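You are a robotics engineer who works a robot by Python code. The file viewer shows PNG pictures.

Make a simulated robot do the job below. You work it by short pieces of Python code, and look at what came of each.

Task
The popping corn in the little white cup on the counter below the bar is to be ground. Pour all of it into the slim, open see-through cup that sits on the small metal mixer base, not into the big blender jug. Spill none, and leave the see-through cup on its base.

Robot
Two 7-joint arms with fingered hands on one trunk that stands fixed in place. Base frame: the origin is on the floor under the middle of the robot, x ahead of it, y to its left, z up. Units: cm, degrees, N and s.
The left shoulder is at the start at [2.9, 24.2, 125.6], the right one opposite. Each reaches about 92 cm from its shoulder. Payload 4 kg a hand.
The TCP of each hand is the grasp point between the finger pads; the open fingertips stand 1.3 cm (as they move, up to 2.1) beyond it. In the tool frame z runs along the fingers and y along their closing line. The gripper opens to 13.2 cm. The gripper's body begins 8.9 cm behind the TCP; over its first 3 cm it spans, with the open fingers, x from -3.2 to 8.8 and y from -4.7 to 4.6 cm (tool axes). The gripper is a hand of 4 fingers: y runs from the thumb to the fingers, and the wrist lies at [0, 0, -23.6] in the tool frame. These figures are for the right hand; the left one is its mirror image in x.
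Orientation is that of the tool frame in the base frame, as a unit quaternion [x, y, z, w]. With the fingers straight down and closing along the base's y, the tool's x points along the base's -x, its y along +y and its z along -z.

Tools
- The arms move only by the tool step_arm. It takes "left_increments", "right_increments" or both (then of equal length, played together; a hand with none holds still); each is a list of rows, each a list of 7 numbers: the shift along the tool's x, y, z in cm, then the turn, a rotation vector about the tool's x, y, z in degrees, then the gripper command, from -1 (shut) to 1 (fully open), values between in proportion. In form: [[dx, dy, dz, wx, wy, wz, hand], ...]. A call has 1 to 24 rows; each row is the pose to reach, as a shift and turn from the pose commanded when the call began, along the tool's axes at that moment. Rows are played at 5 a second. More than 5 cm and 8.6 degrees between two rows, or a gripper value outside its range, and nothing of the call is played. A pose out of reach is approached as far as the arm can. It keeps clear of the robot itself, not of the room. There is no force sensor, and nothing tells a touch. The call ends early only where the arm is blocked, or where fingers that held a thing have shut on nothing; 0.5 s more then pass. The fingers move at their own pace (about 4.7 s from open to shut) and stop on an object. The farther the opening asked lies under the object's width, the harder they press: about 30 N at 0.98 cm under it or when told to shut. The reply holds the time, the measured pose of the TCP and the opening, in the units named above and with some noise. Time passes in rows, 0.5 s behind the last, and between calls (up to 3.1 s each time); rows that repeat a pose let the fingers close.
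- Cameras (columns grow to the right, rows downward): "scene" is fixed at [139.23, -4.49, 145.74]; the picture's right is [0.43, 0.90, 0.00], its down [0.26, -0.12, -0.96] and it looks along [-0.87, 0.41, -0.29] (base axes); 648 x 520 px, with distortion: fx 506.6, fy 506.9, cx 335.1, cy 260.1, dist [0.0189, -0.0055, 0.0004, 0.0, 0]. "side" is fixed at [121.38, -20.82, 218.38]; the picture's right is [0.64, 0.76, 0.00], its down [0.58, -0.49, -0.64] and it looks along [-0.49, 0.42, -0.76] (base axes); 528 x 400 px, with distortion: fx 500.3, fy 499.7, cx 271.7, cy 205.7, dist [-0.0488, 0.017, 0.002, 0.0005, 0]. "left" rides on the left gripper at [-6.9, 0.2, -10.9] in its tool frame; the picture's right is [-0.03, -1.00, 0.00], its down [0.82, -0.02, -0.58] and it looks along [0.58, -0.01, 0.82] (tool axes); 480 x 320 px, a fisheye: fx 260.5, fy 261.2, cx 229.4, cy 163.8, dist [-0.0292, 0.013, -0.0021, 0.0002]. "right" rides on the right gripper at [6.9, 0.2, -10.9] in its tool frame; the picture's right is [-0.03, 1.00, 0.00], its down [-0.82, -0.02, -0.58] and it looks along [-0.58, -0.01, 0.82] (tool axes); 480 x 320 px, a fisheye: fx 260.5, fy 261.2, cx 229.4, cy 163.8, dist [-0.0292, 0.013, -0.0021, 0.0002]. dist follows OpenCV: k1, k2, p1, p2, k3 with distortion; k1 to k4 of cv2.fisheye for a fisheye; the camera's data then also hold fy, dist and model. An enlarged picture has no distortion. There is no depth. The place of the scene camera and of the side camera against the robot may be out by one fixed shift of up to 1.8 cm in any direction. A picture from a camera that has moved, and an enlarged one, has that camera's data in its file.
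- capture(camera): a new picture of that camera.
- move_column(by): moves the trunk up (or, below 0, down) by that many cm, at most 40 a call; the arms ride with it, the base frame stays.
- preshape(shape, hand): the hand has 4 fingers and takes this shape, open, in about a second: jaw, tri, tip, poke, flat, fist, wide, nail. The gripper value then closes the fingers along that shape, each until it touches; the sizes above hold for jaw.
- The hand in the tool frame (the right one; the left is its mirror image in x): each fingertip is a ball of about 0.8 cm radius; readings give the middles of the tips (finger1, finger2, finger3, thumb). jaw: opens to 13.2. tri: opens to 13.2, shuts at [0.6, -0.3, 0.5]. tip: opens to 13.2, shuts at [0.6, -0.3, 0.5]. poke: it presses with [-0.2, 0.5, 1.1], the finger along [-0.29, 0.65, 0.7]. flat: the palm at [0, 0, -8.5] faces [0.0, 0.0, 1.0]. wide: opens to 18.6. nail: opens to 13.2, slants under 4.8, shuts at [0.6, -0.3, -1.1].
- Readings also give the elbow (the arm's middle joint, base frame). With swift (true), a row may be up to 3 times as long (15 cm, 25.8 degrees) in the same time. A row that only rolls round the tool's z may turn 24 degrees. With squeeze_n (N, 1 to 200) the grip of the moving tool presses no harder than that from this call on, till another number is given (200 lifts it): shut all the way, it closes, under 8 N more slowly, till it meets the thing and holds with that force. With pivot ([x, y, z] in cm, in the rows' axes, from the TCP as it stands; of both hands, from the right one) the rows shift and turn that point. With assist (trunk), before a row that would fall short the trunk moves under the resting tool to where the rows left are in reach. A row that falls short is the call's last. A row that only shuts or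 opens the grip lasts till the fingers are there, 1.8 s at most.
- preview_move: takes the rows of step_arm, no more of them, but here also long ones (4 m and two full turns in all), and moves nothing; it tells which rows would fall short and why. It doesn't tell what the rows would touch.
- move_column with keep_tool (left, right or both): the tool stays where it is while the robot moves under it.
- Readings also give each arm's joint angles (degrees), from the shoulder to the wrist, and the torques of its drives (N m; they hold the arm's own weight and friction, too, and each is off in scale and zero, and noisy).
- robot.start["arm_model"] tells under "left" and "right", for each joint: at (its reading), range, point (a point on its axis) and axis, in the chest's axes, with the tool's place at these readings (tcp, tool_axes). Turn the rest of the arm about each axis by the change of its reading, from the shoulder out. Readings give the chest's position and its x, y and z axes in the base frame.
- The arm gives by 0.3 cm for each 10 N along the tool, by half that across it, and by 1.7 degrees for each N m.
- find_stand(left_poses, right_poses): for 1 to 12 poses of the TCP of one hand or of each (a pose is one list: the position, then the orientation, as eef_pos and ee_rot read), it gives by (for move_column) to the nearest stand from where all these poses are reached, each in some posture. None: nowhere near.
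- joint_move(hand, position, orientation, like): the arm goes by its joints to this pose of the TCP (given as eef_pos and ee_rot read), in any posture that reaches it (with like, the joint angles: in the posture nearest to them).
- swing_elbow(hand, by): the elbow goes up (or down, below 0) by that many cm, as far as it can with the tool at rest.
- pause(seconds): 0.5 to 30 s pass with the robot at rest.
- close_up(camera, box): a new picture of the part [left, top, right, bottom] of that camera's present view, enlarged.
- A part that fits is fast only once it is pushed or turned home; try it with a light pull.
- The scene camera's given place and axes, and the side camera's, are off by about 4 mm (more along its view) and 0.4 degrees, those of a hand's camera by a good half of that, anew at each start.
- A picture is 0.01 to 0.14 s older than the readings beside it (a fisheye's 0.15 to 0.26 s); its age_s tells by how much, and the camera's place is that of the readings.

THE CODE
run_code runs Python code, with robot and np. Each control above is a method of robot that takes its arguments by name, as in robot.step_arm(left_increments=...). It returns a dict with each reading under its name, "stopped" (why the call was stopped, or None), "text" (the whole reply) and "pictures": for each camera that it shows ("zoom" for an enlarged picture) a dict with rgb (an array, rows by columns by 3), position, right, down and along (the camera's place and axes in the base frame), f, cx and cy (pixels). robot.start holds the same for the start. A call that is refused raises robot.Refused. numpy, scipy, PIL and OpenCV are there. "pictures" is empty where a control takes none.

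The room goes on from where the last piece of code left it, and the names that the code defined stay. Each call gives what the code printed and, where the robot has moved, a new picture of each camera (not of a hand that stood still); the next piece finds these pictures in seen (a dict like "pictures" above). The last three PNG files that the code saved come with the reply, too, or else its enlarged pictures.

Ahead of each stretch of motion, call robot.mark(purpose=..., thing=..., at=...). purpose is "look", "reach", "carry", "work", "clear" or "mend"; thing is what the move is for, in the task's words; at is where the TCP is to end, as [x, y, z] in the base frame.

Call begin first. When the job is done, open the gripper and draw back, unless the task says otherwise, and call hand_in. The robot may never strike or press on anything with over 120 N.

Request:
begin()

```text
The code runs in /workdir/runs/start0.
time: 0.0
left_eef_pos: [27.05, 38.46, 144.28]
left_ee_rot: [-0.001, 1.0, 0.0, 0.0]
left_width: 13.21
left_shape: jaw
left_fingertips: [[-1.81, 7.36, 0.46], [1.79, 7.35, 0.54], [1.73, -7.4, 0.45], [-1.77, -7.44, 0.47]]
left_joint angles: [14.2, 136.0, 24.8, 94.1, -35.7, 115.2, -67.3]
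left_joint torques: [3.6, 10.13, 5.9, -5.12, -0.02, 0.03, 0.03]
left_elbow: [0.1, 47.7, 151.97]
right_eef_pos: [46.97, 3.15, 143.25]
right_ee_rot: [0.0, 1.0, 0.0, 0.0]
right_width: 13.2
right_shape: jaw
right_fingertips: [[1.69, 7.43, 0.48], [-1.79, 7.31, 0.54], [-1.83, -7.41, 0.44], [1.81, -7.44, 0.52]]
right_joint angles: [140.8, -7.4, -106.8, 36.9, 138.3, -115.3, -41.8]
right_joint torques: [15.99, 4.04, 3.76, -5.16, 0.18, 0.01, -0.06]
right_elbow: [26.33, -16.89, 150.95]
trunk travel left (down, up): [-48.2, 27.4]
chest position: [0.92, 0.12, 125.43]
chest axes: [[0.9994, -0.0002, -0.0347], [0.0002, 1.0, -0.0001], [0.0347, 0.0, 0.9994]]
at 0 s; pictures: scene, right, left, side
```

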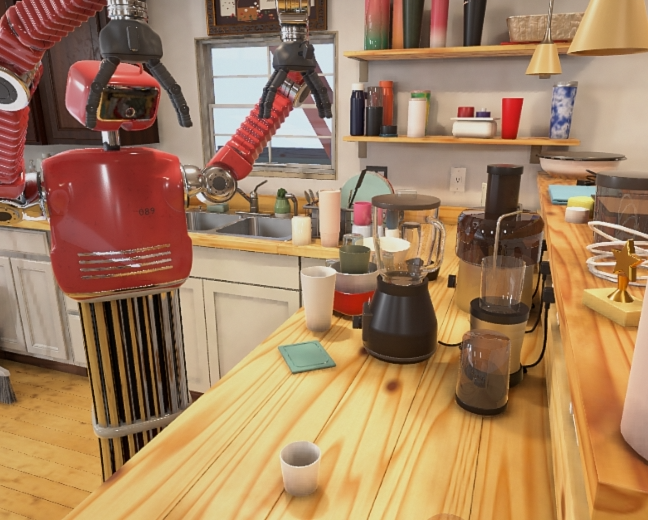

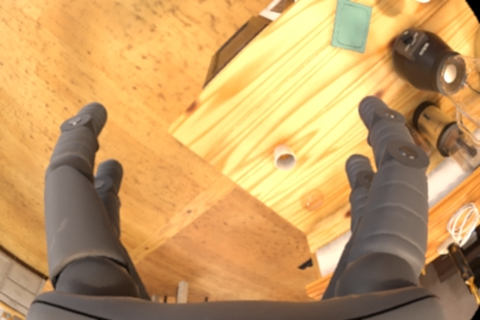

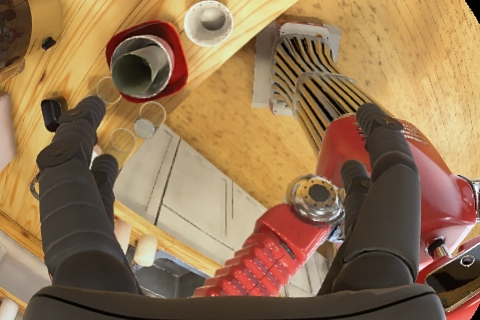

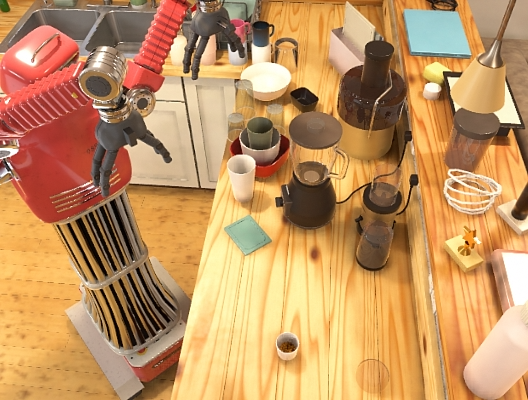

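```python
import json
from PIL import Image
print(robot.start.keys())
print(robot.start['arm_model'])
for k,v in robot.start['pictures'].items():
    print(k,{a:b for a,b in v.items() if a!='rgb'})
z1=robot.close_up(camera='scene',box=[440,235,560,425])
z2=robot.close_up(camera='side',box=[335,160,435,280])
z3=robot.close_up(camera='scene',box=[255,425,345,505])
print(z1['text'])
```

```text
dict_keys(['stopped', 'text', 'time', 'left_eef_pos', 'left_ee_rot', 'left_width', 'left_shape', 'left_fingertips', 'left_joint angles', 'left_joint torques', 'left_elbow', 'right_eef_pos', 'right_ee_rot', 'right_width', 'right_shape', 'right_fingertips', 'right_joint angles', 'right_joint torques', 'right_elbow', 'trunk travel left (down, up)', 'chest position', 'chest axes', 'pictures', 'arm_model'])
{'left': {'at': [14.19, 135.97, 24.77, 94.05, -35.75, 115.21, -67.29], 'range': [[-66.0, 170.0], [-23.0, 147.0], [-147.0, 147.0], [2.0, 144.0], [-164.0, 164.0], [-115.0, 115.0], [-172.0, 172.0]], 'point': [[1.92, 17.03, 0.15], [1.92, 24.23, 0.15], [0.05, 31.6, 7.54], [-1.83, 47.88, 26.35], [6.36, 46.3, 33.36], [24.54, 38.54, 43.45], [24.73, 38.55, 37.96]], 'axis': [[0.0, -1.0, -0.0001], [0.9693, 0.0, 0.2457], [0.1767, -0.695, -0.6969], [0.5612, 0.6528, -0.5088], [-0.8191, 0.3495, -0.4549], [0.3859, 0.9225, 0.014], [-0.0351, -0.0005, 0.9994]], 'slides': [False, False, False, False, False, False, False], 'tcp': [25.37, 38.55, 19.83], 'tool_axes': [[-0.9994, 0.0001, -0.0351], [0.0001, 1.0, 0.0005], [0.0351, 0.0005, -0.9994]]}, 'right': {'at': [140.82, -7.44, -106.78, 36.88, 138.27, -115.25, -41.84], 'range': [[-66.0, 170.0], [-23.0, 147.0], [-147.0, 147.0], [2.0, 144.0], [-164.0, 164.0], [-115.0, 115.0], [-172.0, 172.0]], 'point': [[1.92, -17.05, 0.15], [1.92, -24.25, 0.15], [8.56, -22.87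, 8.31], [24.51, -16.74, 26.48], [31.45, -11.81, 33.27], [44.5, 3.14, 43.22], [44.69, 3.14, 37.72]], 'axis': [[0.0, -1.0, -0.0001], [0.7755, 0.0, -0.6313], [0.626, 0.1295, 0.769], [-0.7661, 0.2862, 0.5754], [0.5881, 0.6734, 0.4481], [0.7443, -0.6673, 0.0259], [0.0353, 0.0006, -0.9994]], 'slides': [False, False, False, False, False, False, False], 'tcp': [45.33, 3.15, 19.6], 'tool_axes': [[-0.9994, 0.0003, -0.0353], [0.0003, 1.0, 0.0006], [0.0353, 0.0006, -0.9994]]}}
scene {'position': array([139.23,  -4.49, 145.74]), 'right': array([0.4285, 0.9035, 0.    ]), 'down': array([ 0.2606, -0.1236, -0.9575]), 'along': array([-0.8652,  0.4103, -0.2884]), 'f': 506.6, 'cx': 335.1, 'cy': 260.1, 'fy': 506.9, 'dist': array([ 0.0189, -0.0055,  0.0004,  0.    ,  0.    ]), 'model': 'radial', 'age_s': 0.09}
right {'position': array([ 40.1 ,   3.32, 154.07]), 'right': array([ 0.0259,  0.9997, -0.001 ]), 'down': array([ 0.8158, -0.0205,  0.5779]), 'along': array([ 0.5778, -0.0158, -0.8161]), 'f': 260.5, 'cx': 229.4, 'cy': 163.8, 'fy': 261.2, 'dist': array([-0.0292,  0.013 , -0.0021,  0.0002]), 'model': 'fisheye', 'age_s': 0.186}
left {'position': array([ 34.04,  38.78, 155.19]), 'right': array([ 2.440e-02, -9.997e-01, -1.000e-04]), 'down': array([-0.8163, -0.0199,  0.5773]), 'along': array([-0.5771, -0.014 , -0.8166]), 'f': 260.5, 'cx': 229.4, 'cy': 163.8, 'fy': 261.2, 'dist': array([-0.0292,  0.013 , -0.0021,  0.0002]), 'model': 'fisheye', 'age_s': 0.203}
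side {'position': array([121.38, -20.82, 218.38]), 'right': array([0.6445, 0.7646, 0.    ]), 'down': array([ 0.5845, -0.4927, -0.6447]), 'along': array([-0.4929,  0.4155, -0.7645]), 'f': 500.3, 'cx': 271.7, 'cy': 205.7, 'fy': 499.7, 'dist': array([-0.0488,  0.017 ,  0.002 ,  0.0005,  0.    ]), 'model': 'radial', 'age_s': 0.1}
2.74 times; it has an f, cx and cy of its own
at 0 s; pictures: 002_zoom.png, 003_zoom.png, 004_zoom.png
```

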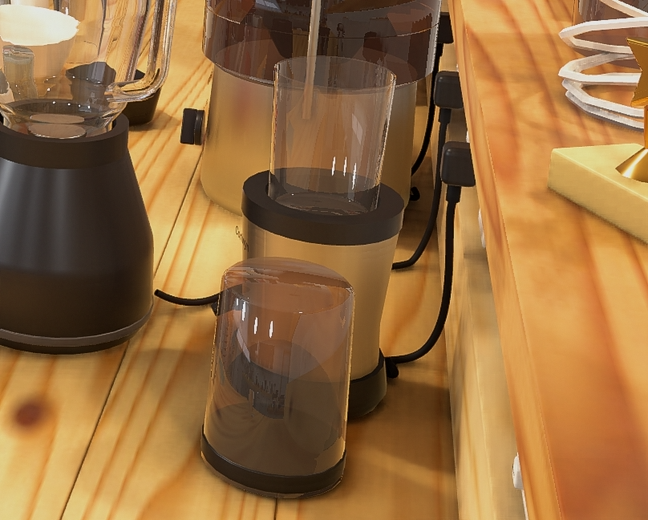

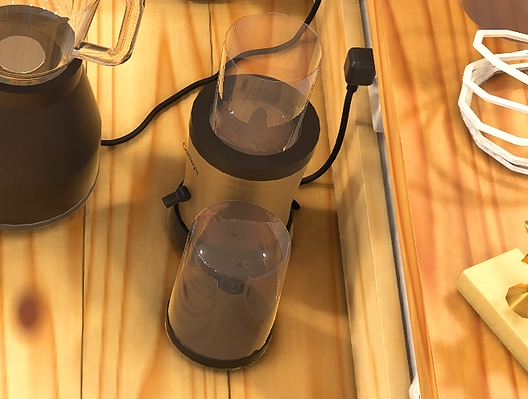

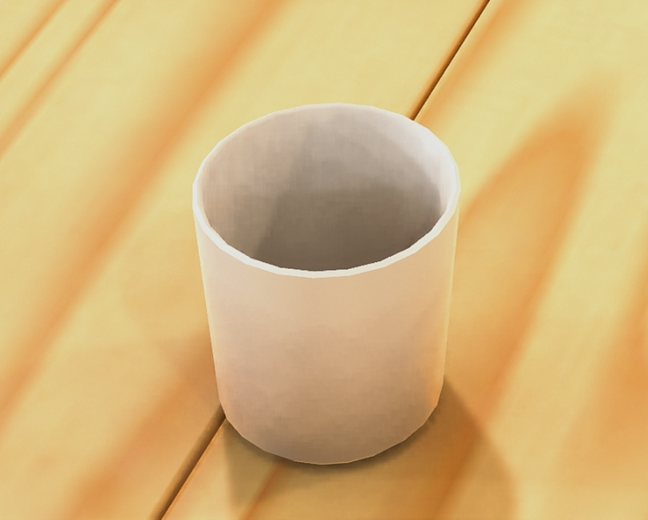

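```python
z4=robot.close_up(camera='side',box=[255,318,325,374])
z5=robot.close_up(camera='right',box=[255,135,315,180])
z6=robot.close_up(camera='right',box=[390,85,480,185])
for z in (z1,z2,z3,z4,z5,z6):
    v=z['pictures']['zoom'];print(v['rgb'].shape,{a:b for a,b in v.items() if a!='rgb'})
```

```text
(520, 648, 3) {'position': array([139.23,  -4.49, 145.74]), 'right': array([0.4285, 0.9035, 0.    ]), 'down': array([ 0.2606, -0.1236, -0.9575]), 'along': array([-0.8652,  0.4103, -0.2884]), 'f': 1390.6, 'cx': -127.2, 'cy': 68.7, 'age_s': 0.09}
(399, 528, 3) {'position': array([121.38, -20.82, 218.38]), 'right': array([0.6445, 0.7646, 0.    ]), 'down': array([ 0.5845, -0.4927, -0.6447]), 'along': array([-0.4929,  0.4155, -0.7645]), 'f': 1654.3, 'cx': -112.3, 'cy': 152.4, 'age_s': 0.1}
(520, 648, 3) {'position': array([139.23,  -4.49, 145.74]), 'right': array([0.4285, 0.9035, 0.    ]), 'down': array([ 0.2606, -0.1236, -0.9575]), 'along': array([-0.8652,  0.4103, -0.2884]), 'f': 3321.2, 'cx': 553.3, 'cy': -1077.4, 'age_s': 0.09}
(399, 528, 3) {'position': array([121.38, -20.82, 218.38]), 'right': array([0.6445, 0.7646, 0.    ]), 'down': array([ 0.5845, -0.4927, -0.6447]), 'along': array([-0.4929,  0.4155, -0.7645]), 'f': 3526.0, 'cx': 134.6, 'cy': -793.1, 'age_s': 0.1}
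(480, 480, 3) {'position': array([ 40.1 ,   3.32, 154.07]), 'right': array([ 0.0259,  0.9997, -0.001 ]), 'down': array([ 0.8158, -0.0205,  0.5779]), 'along': array([ 0.5778, -0.0158, -0.8161]), 'f': 1790.6, 'cx': -156.0, 'cy': 285.1, 'age_s': 0.186}
(480, 480, 3) {'position': array([ 40.1 ,   3.32, 154.07]), 'right': array([ 0.0259,  0.9997, -0.001 ]), 'down': array([ 0.8158, -0.0205,  0.5779]), 'along': array([ 0.5778, -0.0158, -0.8161]), 'f': 558.6, 'cx': -402.2, 'cy': 342.9, 'age_s': 0.186}
at 0 s; pictures: 005_zoom.png, 006_zoom.png, 007_zoom.png
```

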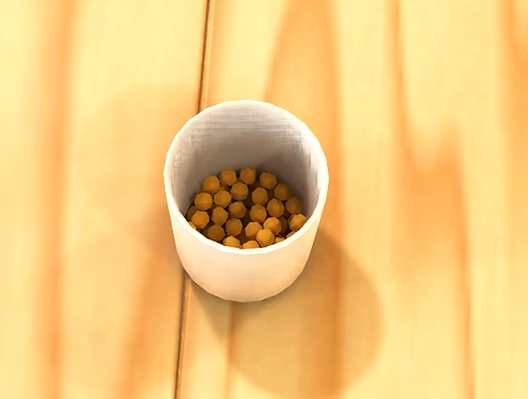

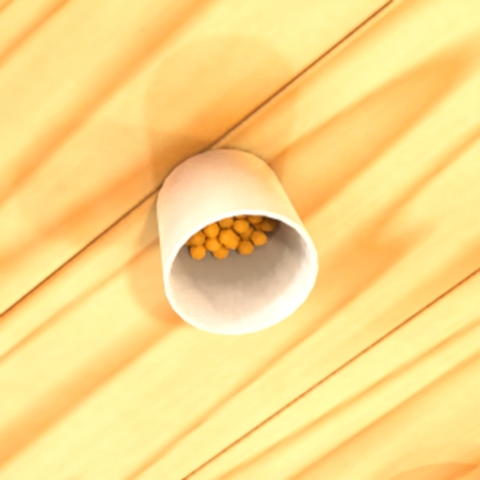

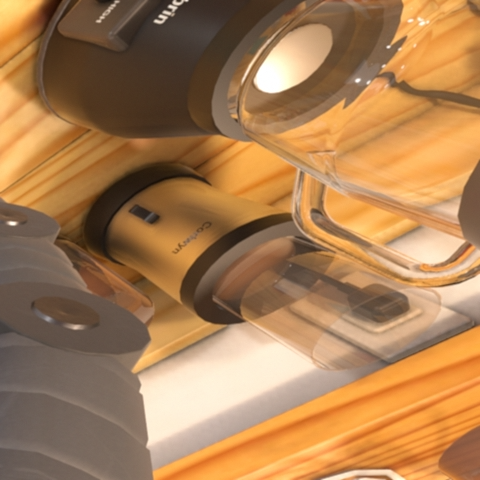

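```python
import cv2
from scipy.spatial.transform import Rotation as R
from scipy.optimize import least_squares
np.set_printoptions(precision=2,suppress=True,linewidth=150)
def Z(z): return z['pictures']['zoom']
def KD(c):
    return np.array([[c['f'],0,c['cx']],[0,c.get('fy',c['f']),c['cy']],[0,0,1.]]),c.get('dist',None)
def ray(c,uv):
    K,D=KD(c); p=np.array(uv,float).reshape(1,1,2)
    if D is None: n=np.array([(uv[0]-K[0,2])/K[0,0],(uv[1]-K[1,2])/K[1,1]])
    elif c['model']=='fisheye': n=cv2.fisheye.undistortPoints(p,K,np.array(D))[0,0]
    else: n=cv2.undistortPoints(p,K,np.array(D))[0,0]
    d=c['right']*n[0]+c['down']*n[1]+c['along']
    return np.array(c['position'],float),d/np.linalg.norm(d)
def proj(c,P):
    P=np.atleast_2d(np.array(P,float))-c['position']
    X=np.stack([P@c['right'],P@c['down'],P@c['along']],1)
    K,D=KD(c)
    if D is None: return np.stack([X[:,0]/X[:,2]*K[0,0]+K[0,2],X[:,1]/X[:,2]*K[1,1]+K[1,2]],1)
    if c['model']=='fisheye': return cv2.fisheye.projectPoints(X.reshape(-1,1,3),np.zeros(3),np.zeros(3),K,np.array(D))[0][:,0]
    return cv2.projectPoints(X,np.zeros(3),np.zeros(3),K,np.array(D))[0][:,0]
def tri(*obs):
    A=np.zeros((3,3));b=np.zeros(3);rs=[ray(c,uv) for c,uv in obs]
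    for o,d in rs:
        M=np.eye(3)-np.outer(d,d);A+=M;b+=M@o
    p=np.linalg.solve(A,b)
    return p,[round(float(np.linalg.norm(np.cross(p-o,d))),2) for o,d in rs]
def onz(c,uv,z):
    o,d=ray(c,uv);return o+d*(z-o[2])/d[2]
S0=robot.start['pictures']
print('cup rim',tri((Z(z3),(326,189)),(Z(z4),(246,177))))
print('cup rim',tri((Z(z3),(326,189)),(Z(z4),(246,177)),(Z(z5),(241,272))))
print('cup rim',tri((Z(z3),(326,189)),(Z(z5),(241,272))))
print('cup rim',tri((Z(z4),(246,177)),(Z(z5),(241,272))))
print('target rim',tri((Z(z1),(335,74)),(Z(z2),(273,48))))
print('target rim',tri((Z(z1),(335,74)),(Z(z2),(273,48)),(Z(z6),(376,322))))
Image.fromarray(S0['scene']['rgb']).resize((1296,1040),Image.LANCZOS).save('a.png')
Image.fromarray(S0['side']['rgb']).resize((1320,1000),Image.LANCZOS).save('b.png')
Image.fromarray(S0['right']['rgb']).resize((1440,960),Image.LANCZOS).save('c.png')
```

```text
cup rim (array([81.68, 17.6 , 98.48]), [0.28, 0.28])
cup rim (array([80.66, 17.96, 97.06]), [0.44, 0.69, 0.44])
cup rim (array([80.19, 17.75, 97.18]), [0.14, 0.14])
cup rim (array([80.95, 18.24, 96.18]), [0.38, 0.38])
target rim (array([ 67.97,  66.24, 116.95]), [0.47, 0.47])
target rim (array([ 67.15,  67.01, 115.97]), [0.62, 0.74, 0.63])
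at 0 s; pictures: a.png, b.png, c.png
```

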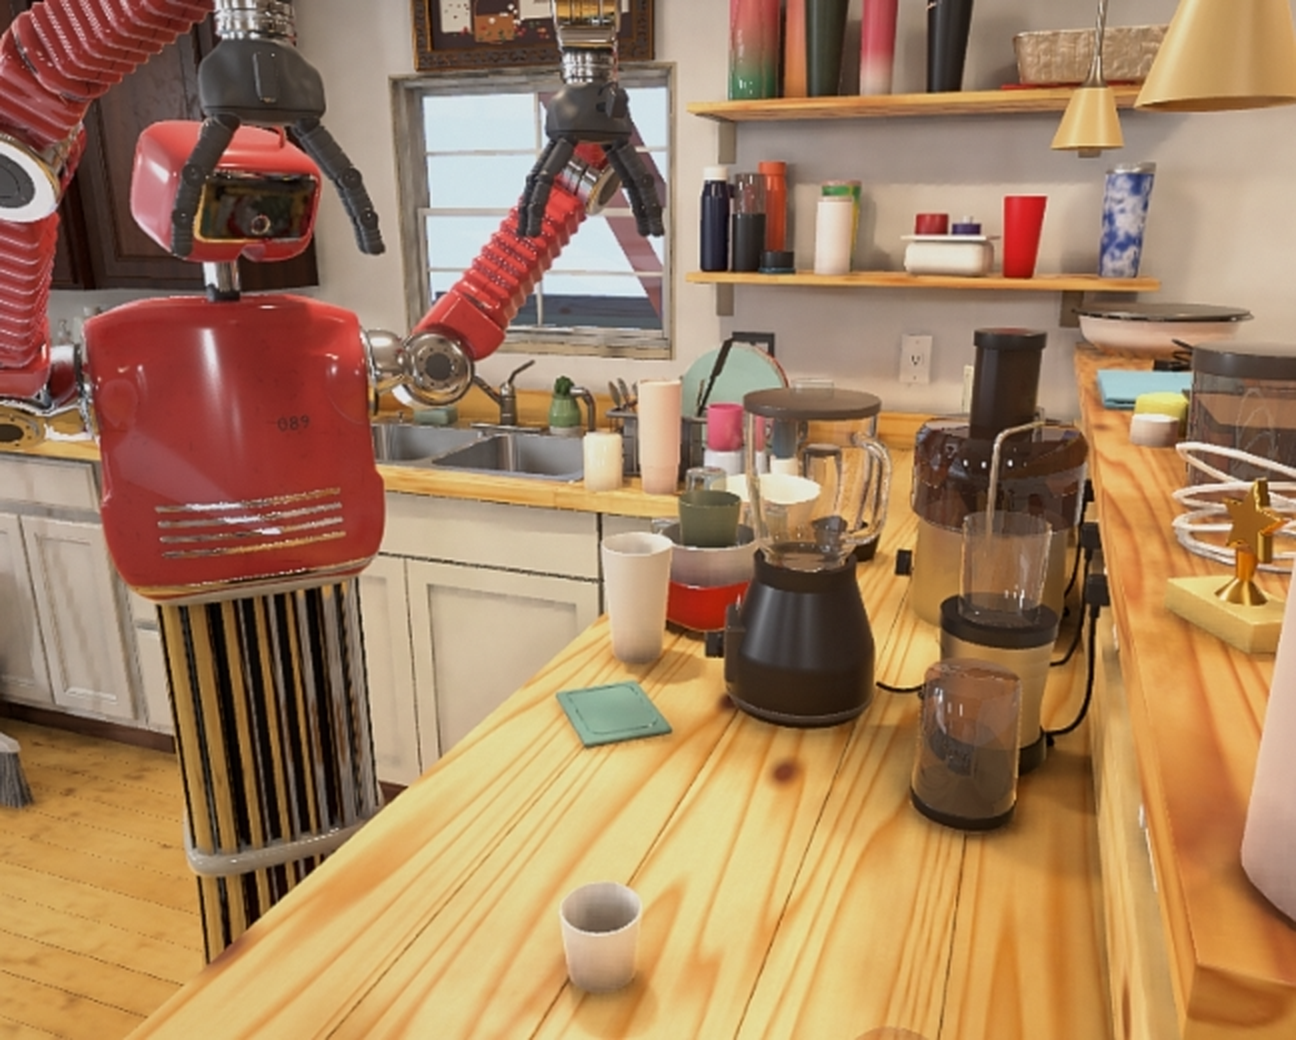

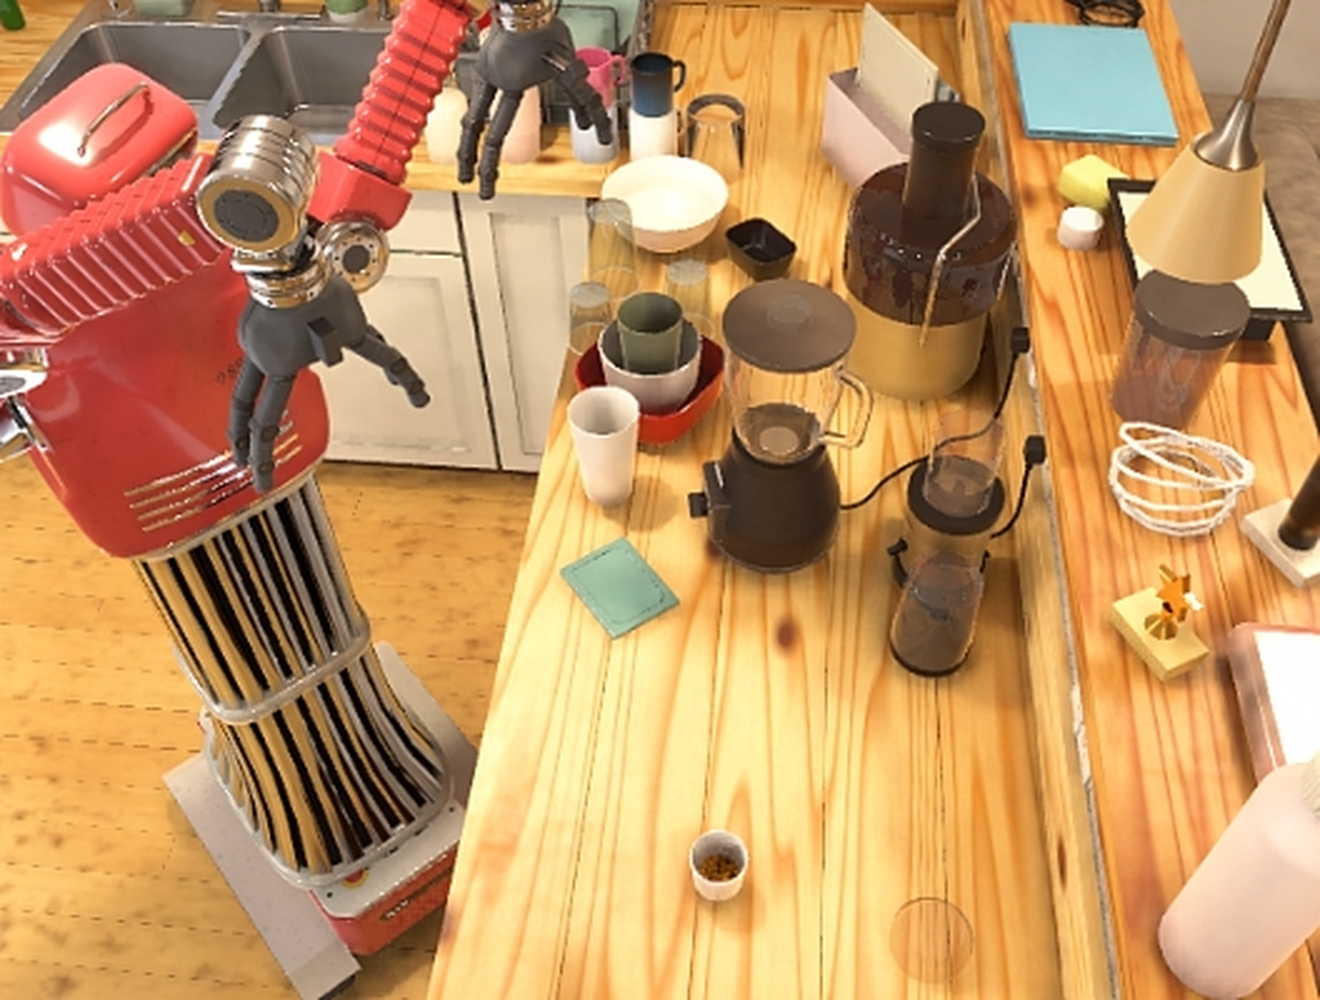

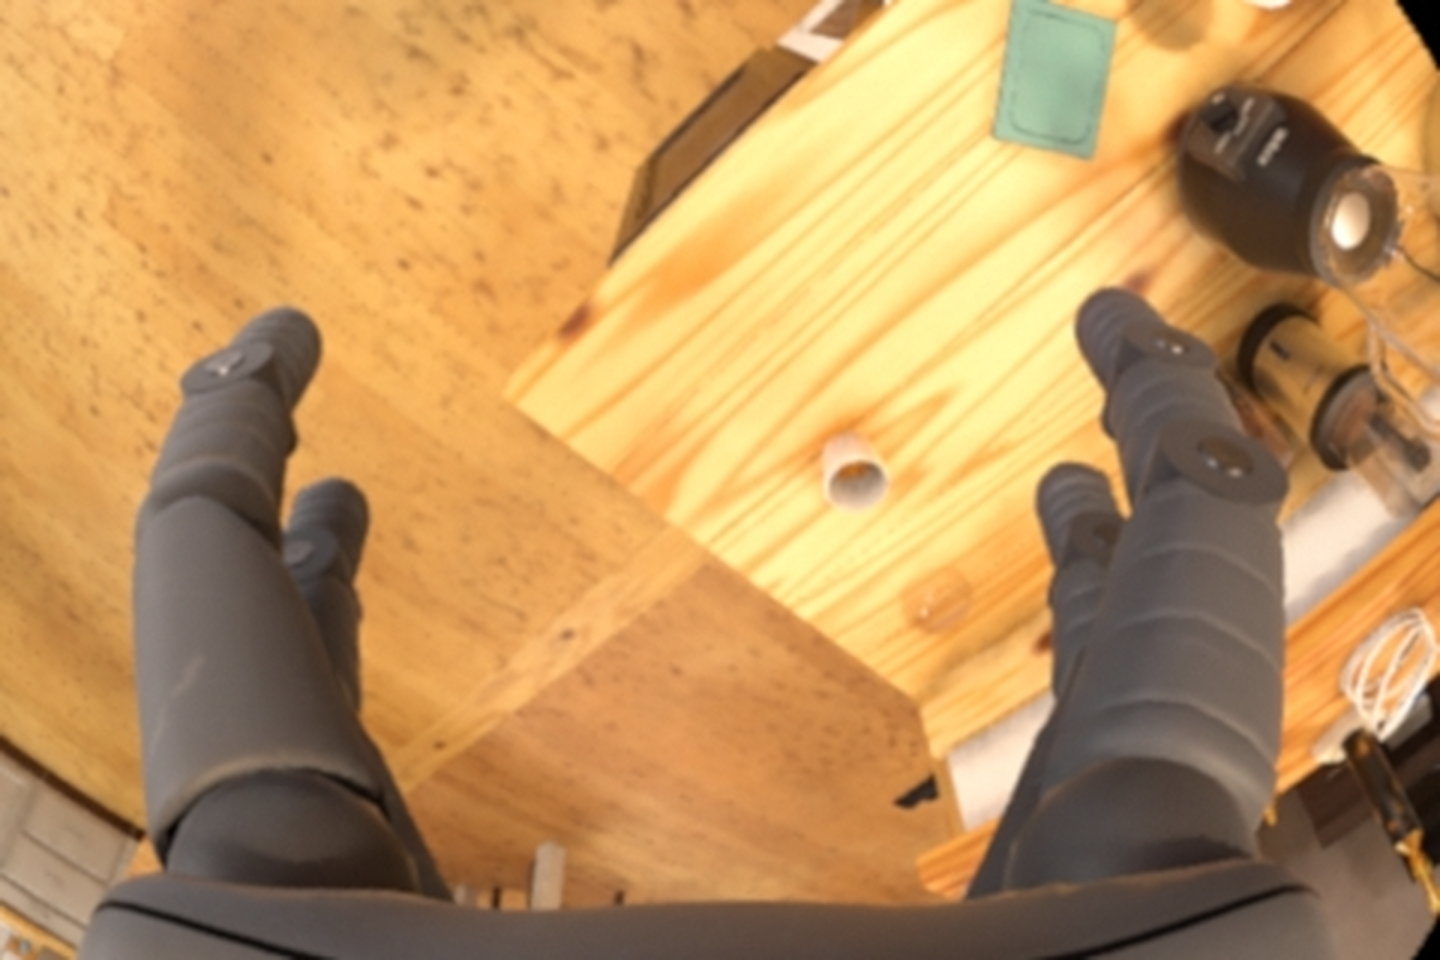

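```python
from PIL import ImageDraw
st=robot.start
def tips(s,h):
    return np.array(s[h+'_eef_pos'])+R.from_quat(s[h+'_ee_rot']).apply(np.array(s[h+'_fingertips']))
def draw(c,pts,name,scale=1,col=(0,255,0),lines=None):
    im=Image.fromarray(c['rgb']); im=im.resize((int(im.width*scale),int(im.height*scale)),Image.LANCZOS); d=ImageDraw.Draw(im)
    if pts is not None and len(pts):
        for u,v in (proj(c,pts)+.5)*scale-.5: d.ellipse([u-2,v-2,u+2,v+2],fill=col)
    for L in lines or []:
        d.line([tuple(x) for x in (proj(c,L)+.5)*scale-.5],fill=col)
    if name: im.save(name)
    return im
TR,TL=tips(st,'right'),tips(st,'left')
print(TR,TL)
a1=Z(robot.close_up(camera='scene',box=[75,60,205,150]))
a2=Z(robot.close_up(camera='scene',box=[250,65,345,135]))
a3=Z(robot.close_up(camera='side',box=[80,125,185,205]))
a4=Z(robot.close_up(camera='side',box=[172,25,255,90]))
ims=[draw(a1,TR,None),draw(a2,TL,None),draw(a3,TR,None),draw(a4,TL,None)]
W=Image.new('RGB',(1296,920))
for i,im in enumerate(ims): W.paste(im,((i%2)*648,(i//2)*520))
W.save('a.png')
for c,T in ((a1,TR),(a2,TL),(a3,TR),(a4,TL)): print(proj(c,T),c['f'])
```

```text
[[ 45.28  10.58 142.77]
 [ 48.76  10.46 142.71]
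 [ 48.8   -4.26 142.81]
 [ 45.16  -4.29 142.73]] [[ 28.85  45.82 143.82]
 [ 25.25  45.81 143.74]
 [ 25.33  31.06 143.83]
 [ 28.83  31.02 143.81]]
[[531.69 358.39]
 [545.55 363.44]
 [ 60.87 367.37]
 [ 59.37 366.18]] 2543.2
[[525.52 367.68]
 [481.97 368.54]
 [ 72.34 368.95]
 [104.36 371.27]] 3458.9
[[385.28 147.75]
 [425.86 192.96]
 [117.21 357.15]
 [ 75.16 308.24]] 2467.4
[[416.27 201.88]
 [366.05 167.84]
 [ 86.24 294.86]
 [132.79 333.88]] 3000.3
at 0 s; pictures: a.png
```

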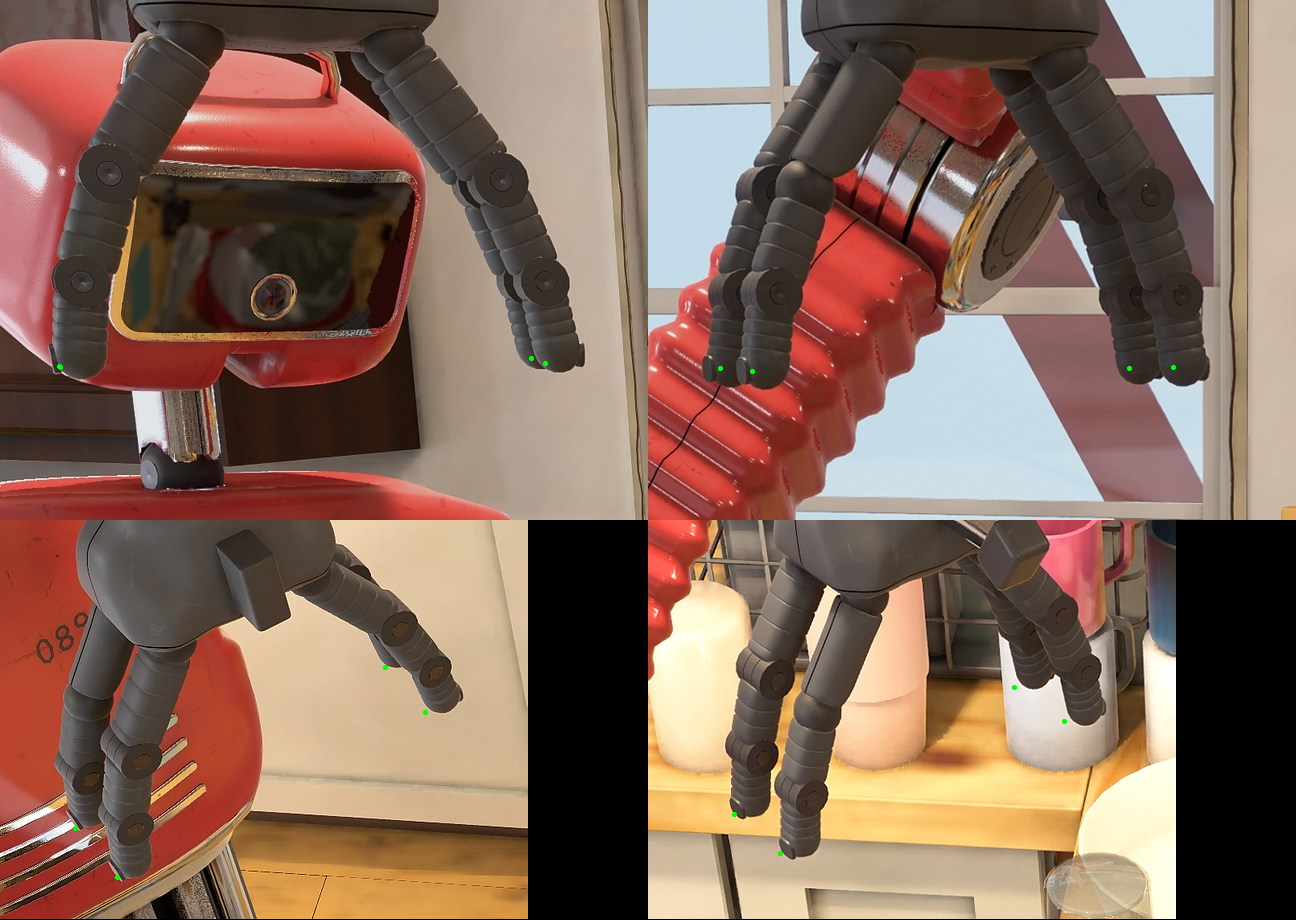

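```python
b1=Z(robot.close_up(camera='scene',box=[270,320,410,410]))
b2=Z(robot.close_up(camera='side',box=[215,195,330,275]))
b3=Z(robot.close_up(camera='right',box=[310,0,410,105]))
```

```text
at 0 s; pictures: 012_zoom.png, 013_zoom.png, 014_zoom.png
```

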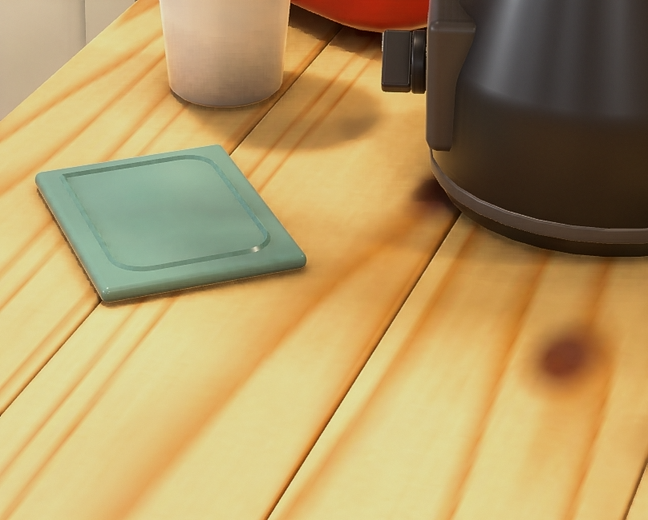

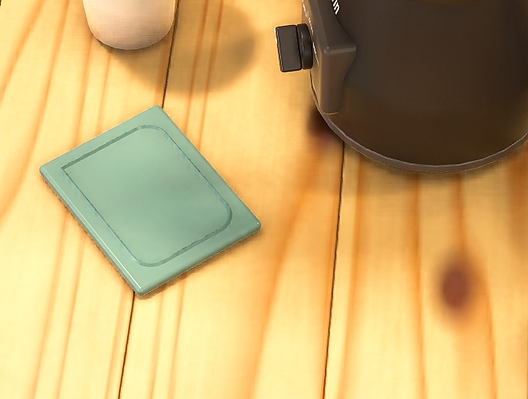

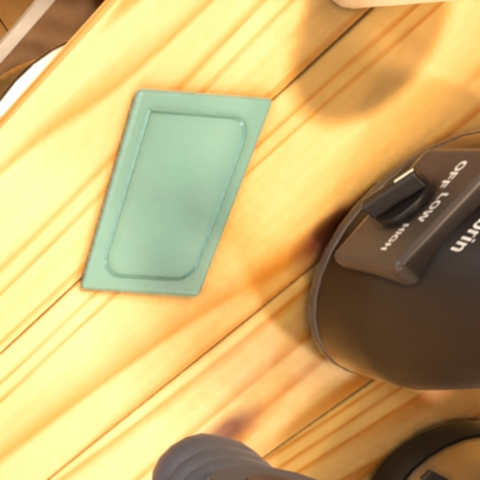

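```python
c1=Z(robot.close_up(camera='scene',box=[455,248,555,328]))
c2=Z(robot.close_up(camera='side',box=[345,157,425,219]))
c3=Z(robot.close_up(camera='right',box=[432,118,480,178]))
for c,n in ((c1,'a'),(c2,'b'),(c3,'c')): draw(c,None,n+'.png',2)
```

```text
at 0 s; pictures: a.png, b.png, c.png
```

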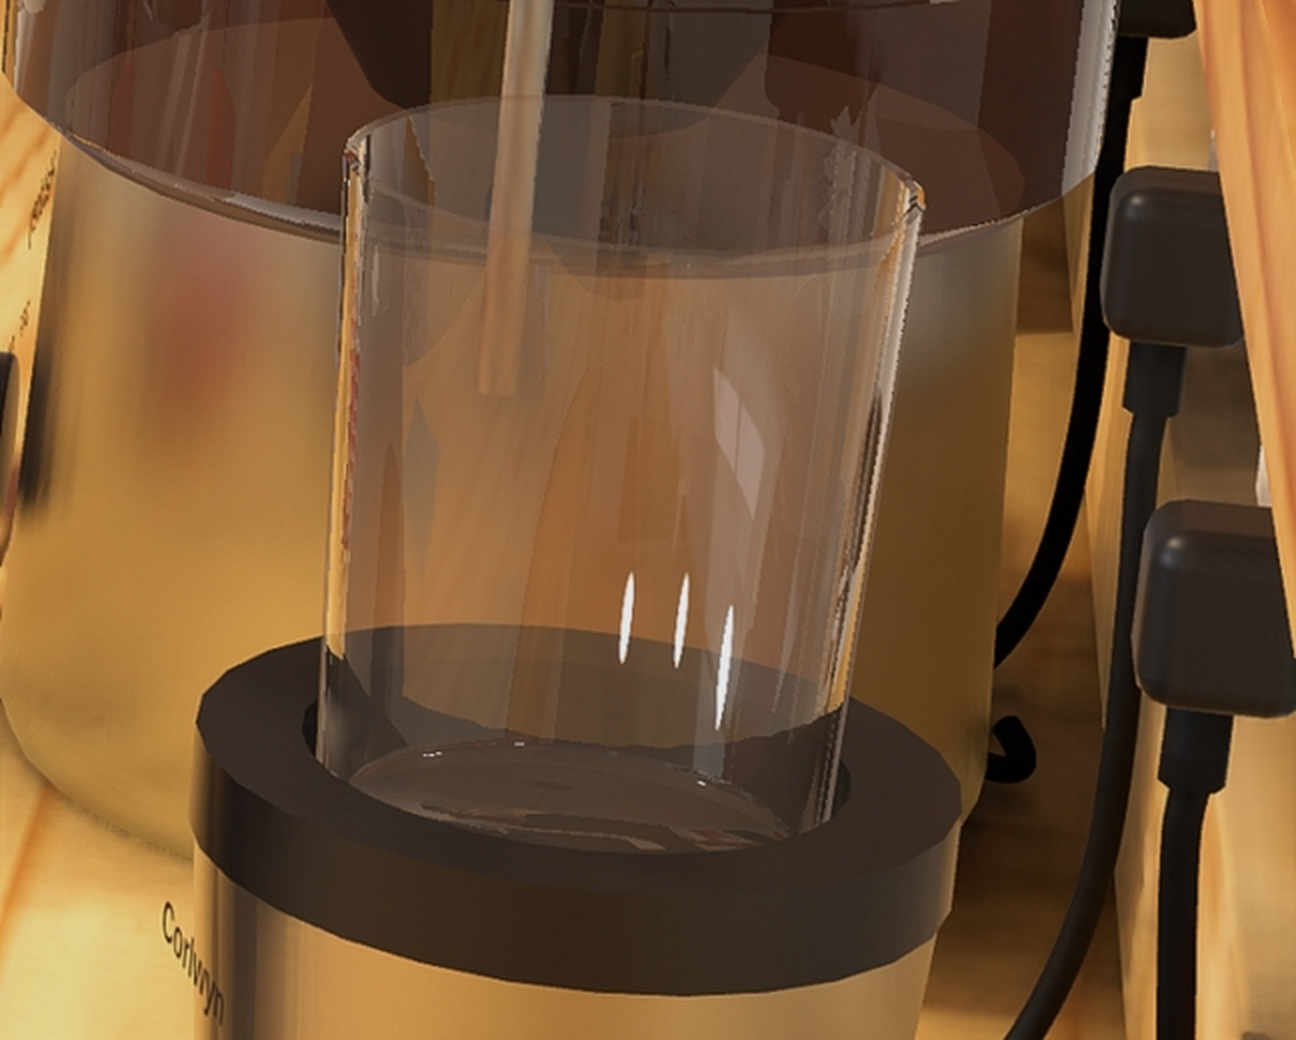

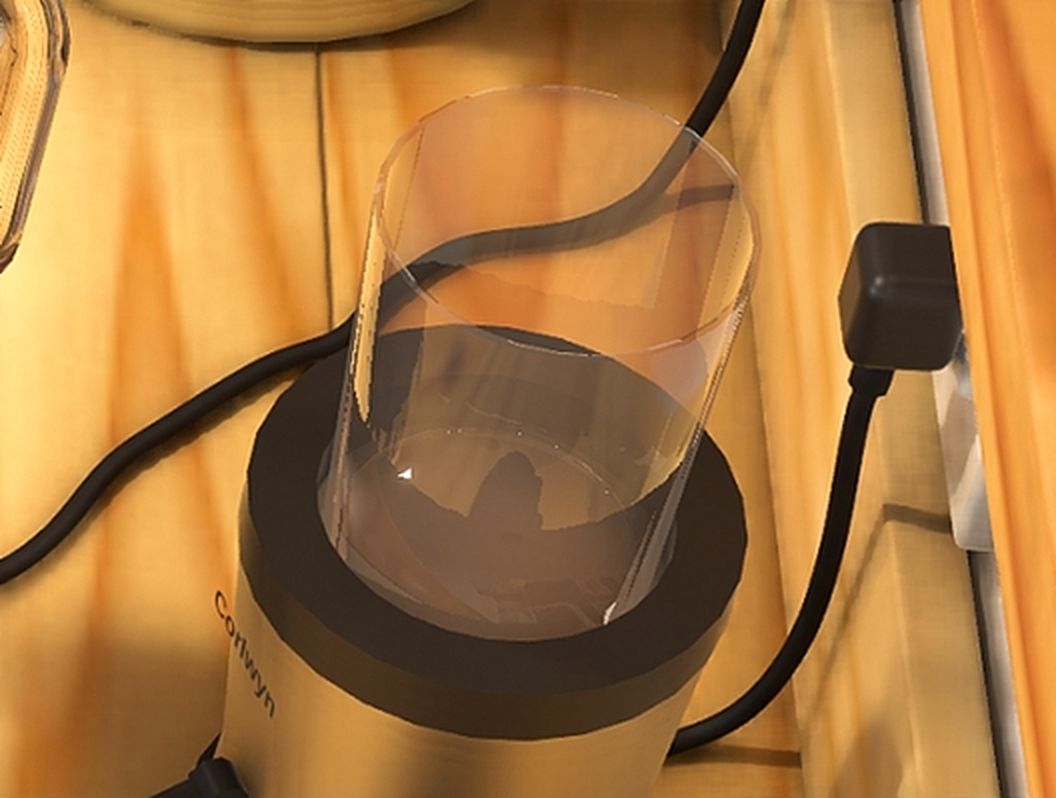

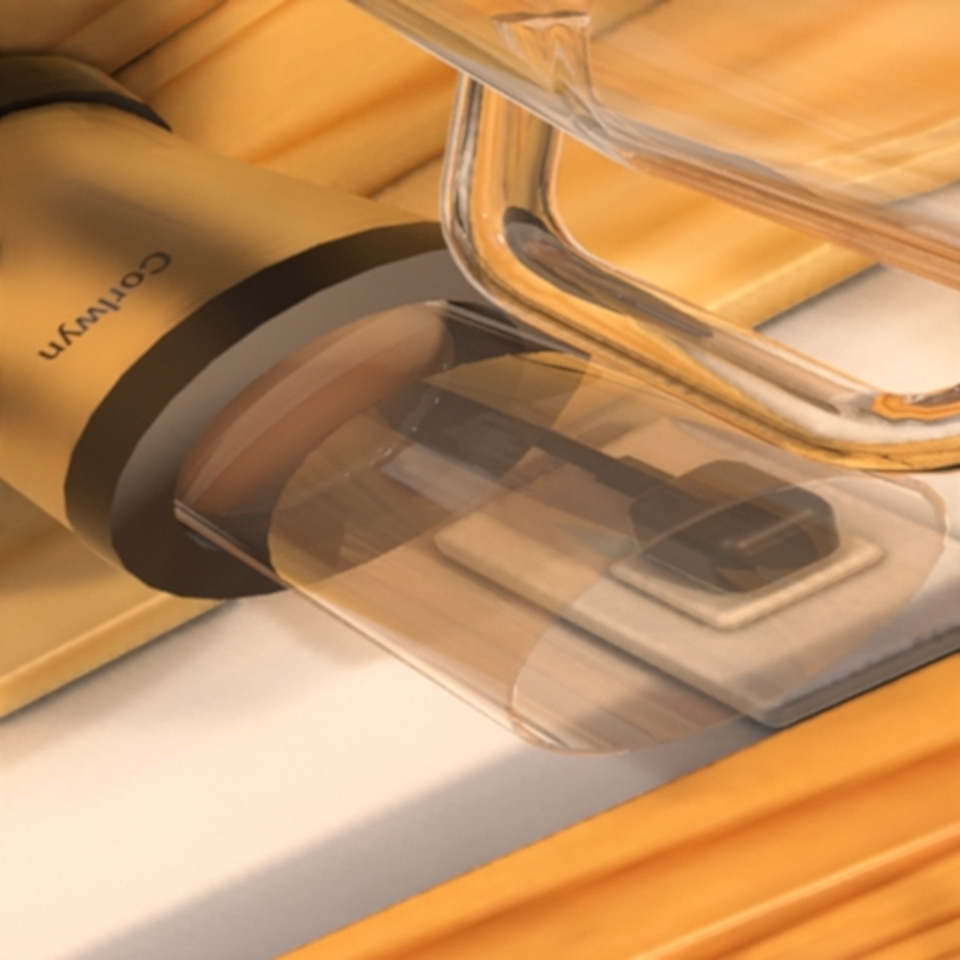

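```python
def adj(c,dp,dr):
    c=dict(c); Rm=R.from_rotvec(np.radians(dr))
    c['position']=np.array(c['position'])+dp
    for k in ('right','down','along'): c[k]=Rm.apply(c[k])
    return c
def h(pts,s=2): return (np.array(pts,float)+.5)/s-.5
known=[('scene',a1,TR[:3],[(538,347),(558,350),(80,355)]),
       ('scene',a2,TL,[(534,364),(491,363),(82,364),(118,367)]),
       ('side',a3,TR,[(403,130),(442,174),(131,339),(87,290)]),
       ('side',a4,TL,[(437,188),(388,152),(103,280),(152,319)])]
feat=[[('scene',b1,(63,173)),('side',b2,(62,167)),('right',b3,(148,110))],
      [('scene',b1,(219,144)),('side',b2,(158,105)),('right',b3,(272,99))],
      [('scene',b1,(306,257)),('side',b2,(261,223)),('right',b3,(199,296))],
      [('scene',b1,(103,294)),('side',b2,(140,291)),('right',b3,(82,289))],
      [('scene',b1,(564,358)),('side',b2,(455,287)),('right',b3,(233,429))]]
circ={'cup':[('scene',z3['pictures']['zoom'],[(193,195),(203,160),(240,124),(290,106),(335,102),(385,109),(430,133),(456,170),(460,195),(445,232),(400,264),(320,278),(250,265),(208,233)]),
             ('side',Z(z4),[(164,175),(175,136),(205,110),(246,100),(290,112),(318,141),(329,178),(316,219),(290,243),(247,254),(205,243),(176,214)]),
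             ('right',Z(z5),[(164,283),(176,250),(205,223),(250,210),(290,220),(313,245),(318,268),(305,300),(275,324),(235,334),(195,326),(171,305)])],
      'tgt':[('scene',c1,h([(345,150),(380,120),(460,101),(580,95),(700,107),(820,138),(900,172),(925,200),(860,243),(760,254)])),
             ('side',c2,h([(377,190),(400,141),(470,97),(550,86),(640,103),(715,149),(755,210),(758,262),(725,318),(660,350),(600,356),(510,342),(430,298),(388,245)])),
             ('right',c3,h([(509,712),(520,665),(560,610),(640,549),(740,500),(850,475),(920,482),(948,520),(930,575),(640,750),(570,752)]))],
      'ring':[('scene',c1,h([(197,715),(235,668),(320,637),(440,623),(870,705),(920,738),(960,795),(900,862),(780,888),(650,893),(480,872),(330,833),(230,780)])),
              ('side',c2,h([(247,480),(258,430),(310,367),(440,325),(720,450),(746,520),(730,605),(655,672),(540,697),(420,677),(315,622),(260,550)])),
              ('right',c3,h([(110,525),(130,460),(190,388),(270,320),(360,272),(440,251),(150,586),(210,598),(280,591)]))]}
CI={'scene':0,'side':1,'right':2}
def cam(x,n,c):
    i=CI[n]; dp=x[3+6*i:6+6*i]; dr=x[6+6*i:9+6*i]
    if n=='right':
        B=np.stack([c['right'],c['down'],c['along']],1); return adj(c,B@dp,B@dr)
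    return adj(c,dp+x[:3],dr)
def circle(p,r,n=90):
    t=np.linspace(0,2*np.pi,n); return np.array(p)+np.stack([r*np.cos(t),r*np.sin(t),0*t],1)
def pdist(poly,pts):
    out=[]
    a=poly[:-1];e=poly[1:]-a
    for q in np.array(pts,float):
        t=np.clip(((q-a)*e).sum(1)/(e*e).sum(1),0,1); d=q-(a+t[:,None]*e); n=np.linalg.norm(d,axis=1); k=n.argmin()
        out.append(n[k]*np.sign(e[k,0]*d[k,1]-e[k,1]*d[k,0]))
    return np.array(out)
def res(x):
    r=[x[:3]/0.9]
    for i,(sp,sr) in enumerate(((.3,.25),(.3,.25),(.15,.15))): r+= [x[3+6*i:6+6*i]/sp,x[6+6*i:9+6*i]/sr]
    for n,c,P,uv in known: r.append((proj(cam(x,n,c),P)-uv).ravel()/3)
    k=21
    for f in feat:
        for n,c,uv in f: r.append((proj(cam(x,n,c),x[k:k+3])[0]-uv)/2)
        k+=3
    for name,obs in circ.items():
        for n,c,uv in obs: r.append(pdist(proj(cam(x,n,c),circle(x[k:k+3],x[k+3])),uv)/2.5)
        k+=4
    return np.concatenate(r)
x0=np.concatenate([np.zeros(21)]+[tri(*[(c,uv) for n,c,uv in f])[0] for f in feat]+[[80.6,18,97,3],[67,67,116,4],[67,67,107,5.5]])
sol=least_squares(res,x0); X=sol.x
sd=np.sqrt(np.diag(np.linalg.inv(sol.jac.T@sol.jac)))
print(sol.cost,len(sol.fun)); print(X[:3],X[3:21].reshape(3,6)); print(X[21:36].reshape(-1,3)); print(X[36:].reshape(-1,4),sd[36:].reshape(-1,4))
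print(sol.fun)
```

```text
28.38951819917021 188
[ 0.54 -0.3  -0.92] [[ 0.21  0.03  0.14  0.19  0.24  0.16]
 [-0.15 -0.07 -0.24 -0.    0.35  0.29]
 [-0.12  0.15 -0.11 -0.2  -0.06  0.14]]
[[38.26 30.   92.58]
 [37.85 38.72 92.25]
 [50.56 37.67 92.2 ]
 [49.75 27.88 92.17]
 [62.19 44.74 91.29]]
[[ 80.91  17.55  96.98   2.99]
 [ 67.65  65.9  116.52   4.14]
 [ 67.64  65.88 107.14   5.68]] [[0.14 0.1  0.16 0.02]
 [0.12 0.15 0.14 0.02]
 [0.13 0.16 0.15 0.03]]
[ 0.6  -0.34 -1.02  0.71  0.11  0.47  0.77  0.95  0.65 -0.51 -0.22 -0.81 -0.01  1.41  1.17 -0.79  1.02 -0.75 -1.36 -0.38  0.9   1.68  0.25 -0.38
  0.64 -0.95 -0.57 -0.12 -0.4  -0.2   0.41  0.46 -0.39 -0.94 -0.84 -0.89  0.46 -0.38  0.76  0.05 -0.01  0.76  0.13 -0.05 -0.36 -0.47  0.44  1.06
 -0.31  0.22 -0.44 -0.39  0.31 -0.46  0.19  1.11  0.4   0.15  0.22 -0.37 -0.52 -0.1   0.24  0.14 -0.27  0.24  0.22 -0.42 -0.35  0.4  -0.5  -0.14
  0.95 -0.13 -0.47  0.76 -0.16 -0.03 -1.32 -2.42 -0.36 -0.29  0.34  1.27  0.95  0.58  0.32 -0.75 -1.2  -0.08  1.31  1.35  0.17  0.   -0.79  0.03
  0.22 -0.29 -0.21  0.   -0.21  0.14 -0.03  0.   -0.02  0.07 -0.33  0.1  -0.81 -0.44  0.11 -0.07 -0.33  0.   -0.16 -0.29 -0.41 -0.37 -0.09  0.45
  0.01  0.23  0.66  0.39 -0.63 -0.33  0.68  0.4   0.11  0.23  0.01 -0.09  0.    0.22  0.1  -0.13 -0.21  0.08 -0.18 -0.59 -0.53 -0.45 -0.25  0.39
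  0.05  0.34  0.08 -0.07 -0.41 -0.08 -0.26 -0.31 -0.01 -0.3  -0.57 -0.53 -0.15  0.22  0.35  0.01  0.01 -0.24 -0.53 -0.24 -0.46  0.15  0.39 -0.05
  0.07  0.27  0.05 -0.05 -0.08  0.4   0.6   0.34  0.04  0.7   0.46  0.13 -0.1  -0.68  0.13  0.44 -0.12 -0.22 -0.5  -0.39]
at 0 s; pictures: none, as the robot has not moved
```

```python
SC=cam(X,'scene',S0['scene']);SD=cam(X,'side',S0['side']);RC=cam(X,'right',S0['right'])
def sc(u,v): return (SC,h((u,v),2))
def sd_(u,v): return (SD,h((u,v),2.5))
def rc(u,v): return (RC,h((u,v),3))
print('blender lid',tri(sc(812,400),sd_(789,322)))
print('blender handle top',tri(sc(886,465),sd_(868,395)))
print('cover top',tri(sc(972,672),sd_(946,572)))
print('juicer top',tri(sc(1010,332),sd_(948,121)))
print('tall white cup',tri(sc(637,543),sd_(603,409)))
print('lamp far bottom',tri(sc(1088,147),sd_(1192,243)))
print('star top',tri(sc(1262,480),sd_(1168,567)))
print('jar top',tri(sc(1280,350),sd_(1191,303)))
print('small white',tri(sc(1155,417),sd_(1081,217)))
print('blue book corner',tri(sc(1104,400),sd_(1026,132)))
print('trophy base corner',tri(sc(1166,580),sd_(1107,608)))
for uv in [(1120,600),(1184,990),(1085,400)]: print('bar edge sc',onz(*sc(*uv),112))
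for uv in [(1050,520),(1130,990),(1000,150)]: print('bar edge sd',onz(*sd_(*uv),112))
for uv in [(530,520),(430,990)]: print('counter edge',onz(*sd_(*uv),91.2))
print('corner',onz(*rc(503,397),91.2),onz(*rc(920,700),91.2))
print('clear lid',onz(*sd_(932,938),91.5),onz(*rc(937,600),91.5))
# cup bottom
cz3=cam(X,'scene',Z(z3));cz4=cam(X,'side',Z(z4));cz5=cam(X,'right',Z(z5))
CUP=X[36:39].copy();TGT=X[40:43].copy()
def rb(p):
    C=circle([CUP[0],CUP[1],p[0]],p[1])
    return np.concatenate([pdist(proj(cz3,C),[(222,412),(245,440),(285,459),(325,464),(370,458),(410,438),(438,405)]),pdist(proj(cz4,C),[(195,281),(220,297),(245,302),(275,295),(297,277)]),pdist(proj(cz5,C),[(165,180),(190,157),(222,149),(255,155),(275,175)])])
s=least_squares(rb,[91,2.6]);print(s.x,s.fun)
d1=robot.close_up(camera='scene',box=[500,0,648,110])
d2=robot.close_up(camera='side',box=[335,335,415,400])
```

```text
blender lid (array([ 48.53,  55.08, 126.51]), [0.04, 0.04])
blender handle top (array([ 58.77,  57.67, 121.31]), [0.06, 0.06])
cover top (array([ 74.02,  57.25, 105.  ]), [0.1, 0.1])
juicer top (array([ 36.94,  92.87, 130.96]), [0.09, 0.09])
tall white cup (array([ 29.5 ,  42.65, 106.55]), [0.02, 0.02])
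lamp far bottom (array([ 81.82,  61.7 , 152.14]), [4.3, 4.3])
star top (array([ 97.13,  57.59, 128.36]), [0.83, 0.83])
jar top (array([ 79.1 ,  83.98, 133.52]), [0.73, 0.73])
small white (array([ 53.72, 101.4 , 121.85]), [0.11, 0.11])
blue book corner (array([ 35.21, 113.36, 120.23]), [0.08, 0.08])
trophy base corner (array([ 93.79,  55.14, 120.74]), [0.25, 0.25])
bar edge sc [ 79.2   68.92 112.  ]
bar edge sc [115.57  32.1  112.  ]
bar edge sc [ -1.28 149.64 112.  ]
bar edge sd [ 79.51  66.69 112.  ]
bar edge sd [117.27  31.24 112.  ]
bar edge sd [ 28.5  117.91 112.  ]
counter edge [26.98 31.43 91.2 ]
counter edge [ 71.09 -12.33  91.2 ]
corner [ 73.73 -15.19  91.2 ] [119.42  31.29  91.2 ]
clear lid [99.82 30.21 91.5 ] [100.86  29.93  91.5 ]
[91.76  2.54] [ 1.02  0.09 -0.37 -0.43  0.39  0.1   0.22 -0.76 -0.84 -0.3  -0.43 -0.95  0.17  0.96  0.21  0.69 -0.2 ]
at 0 s; pictures: 018_zoom.png, 019_zoom.png
```

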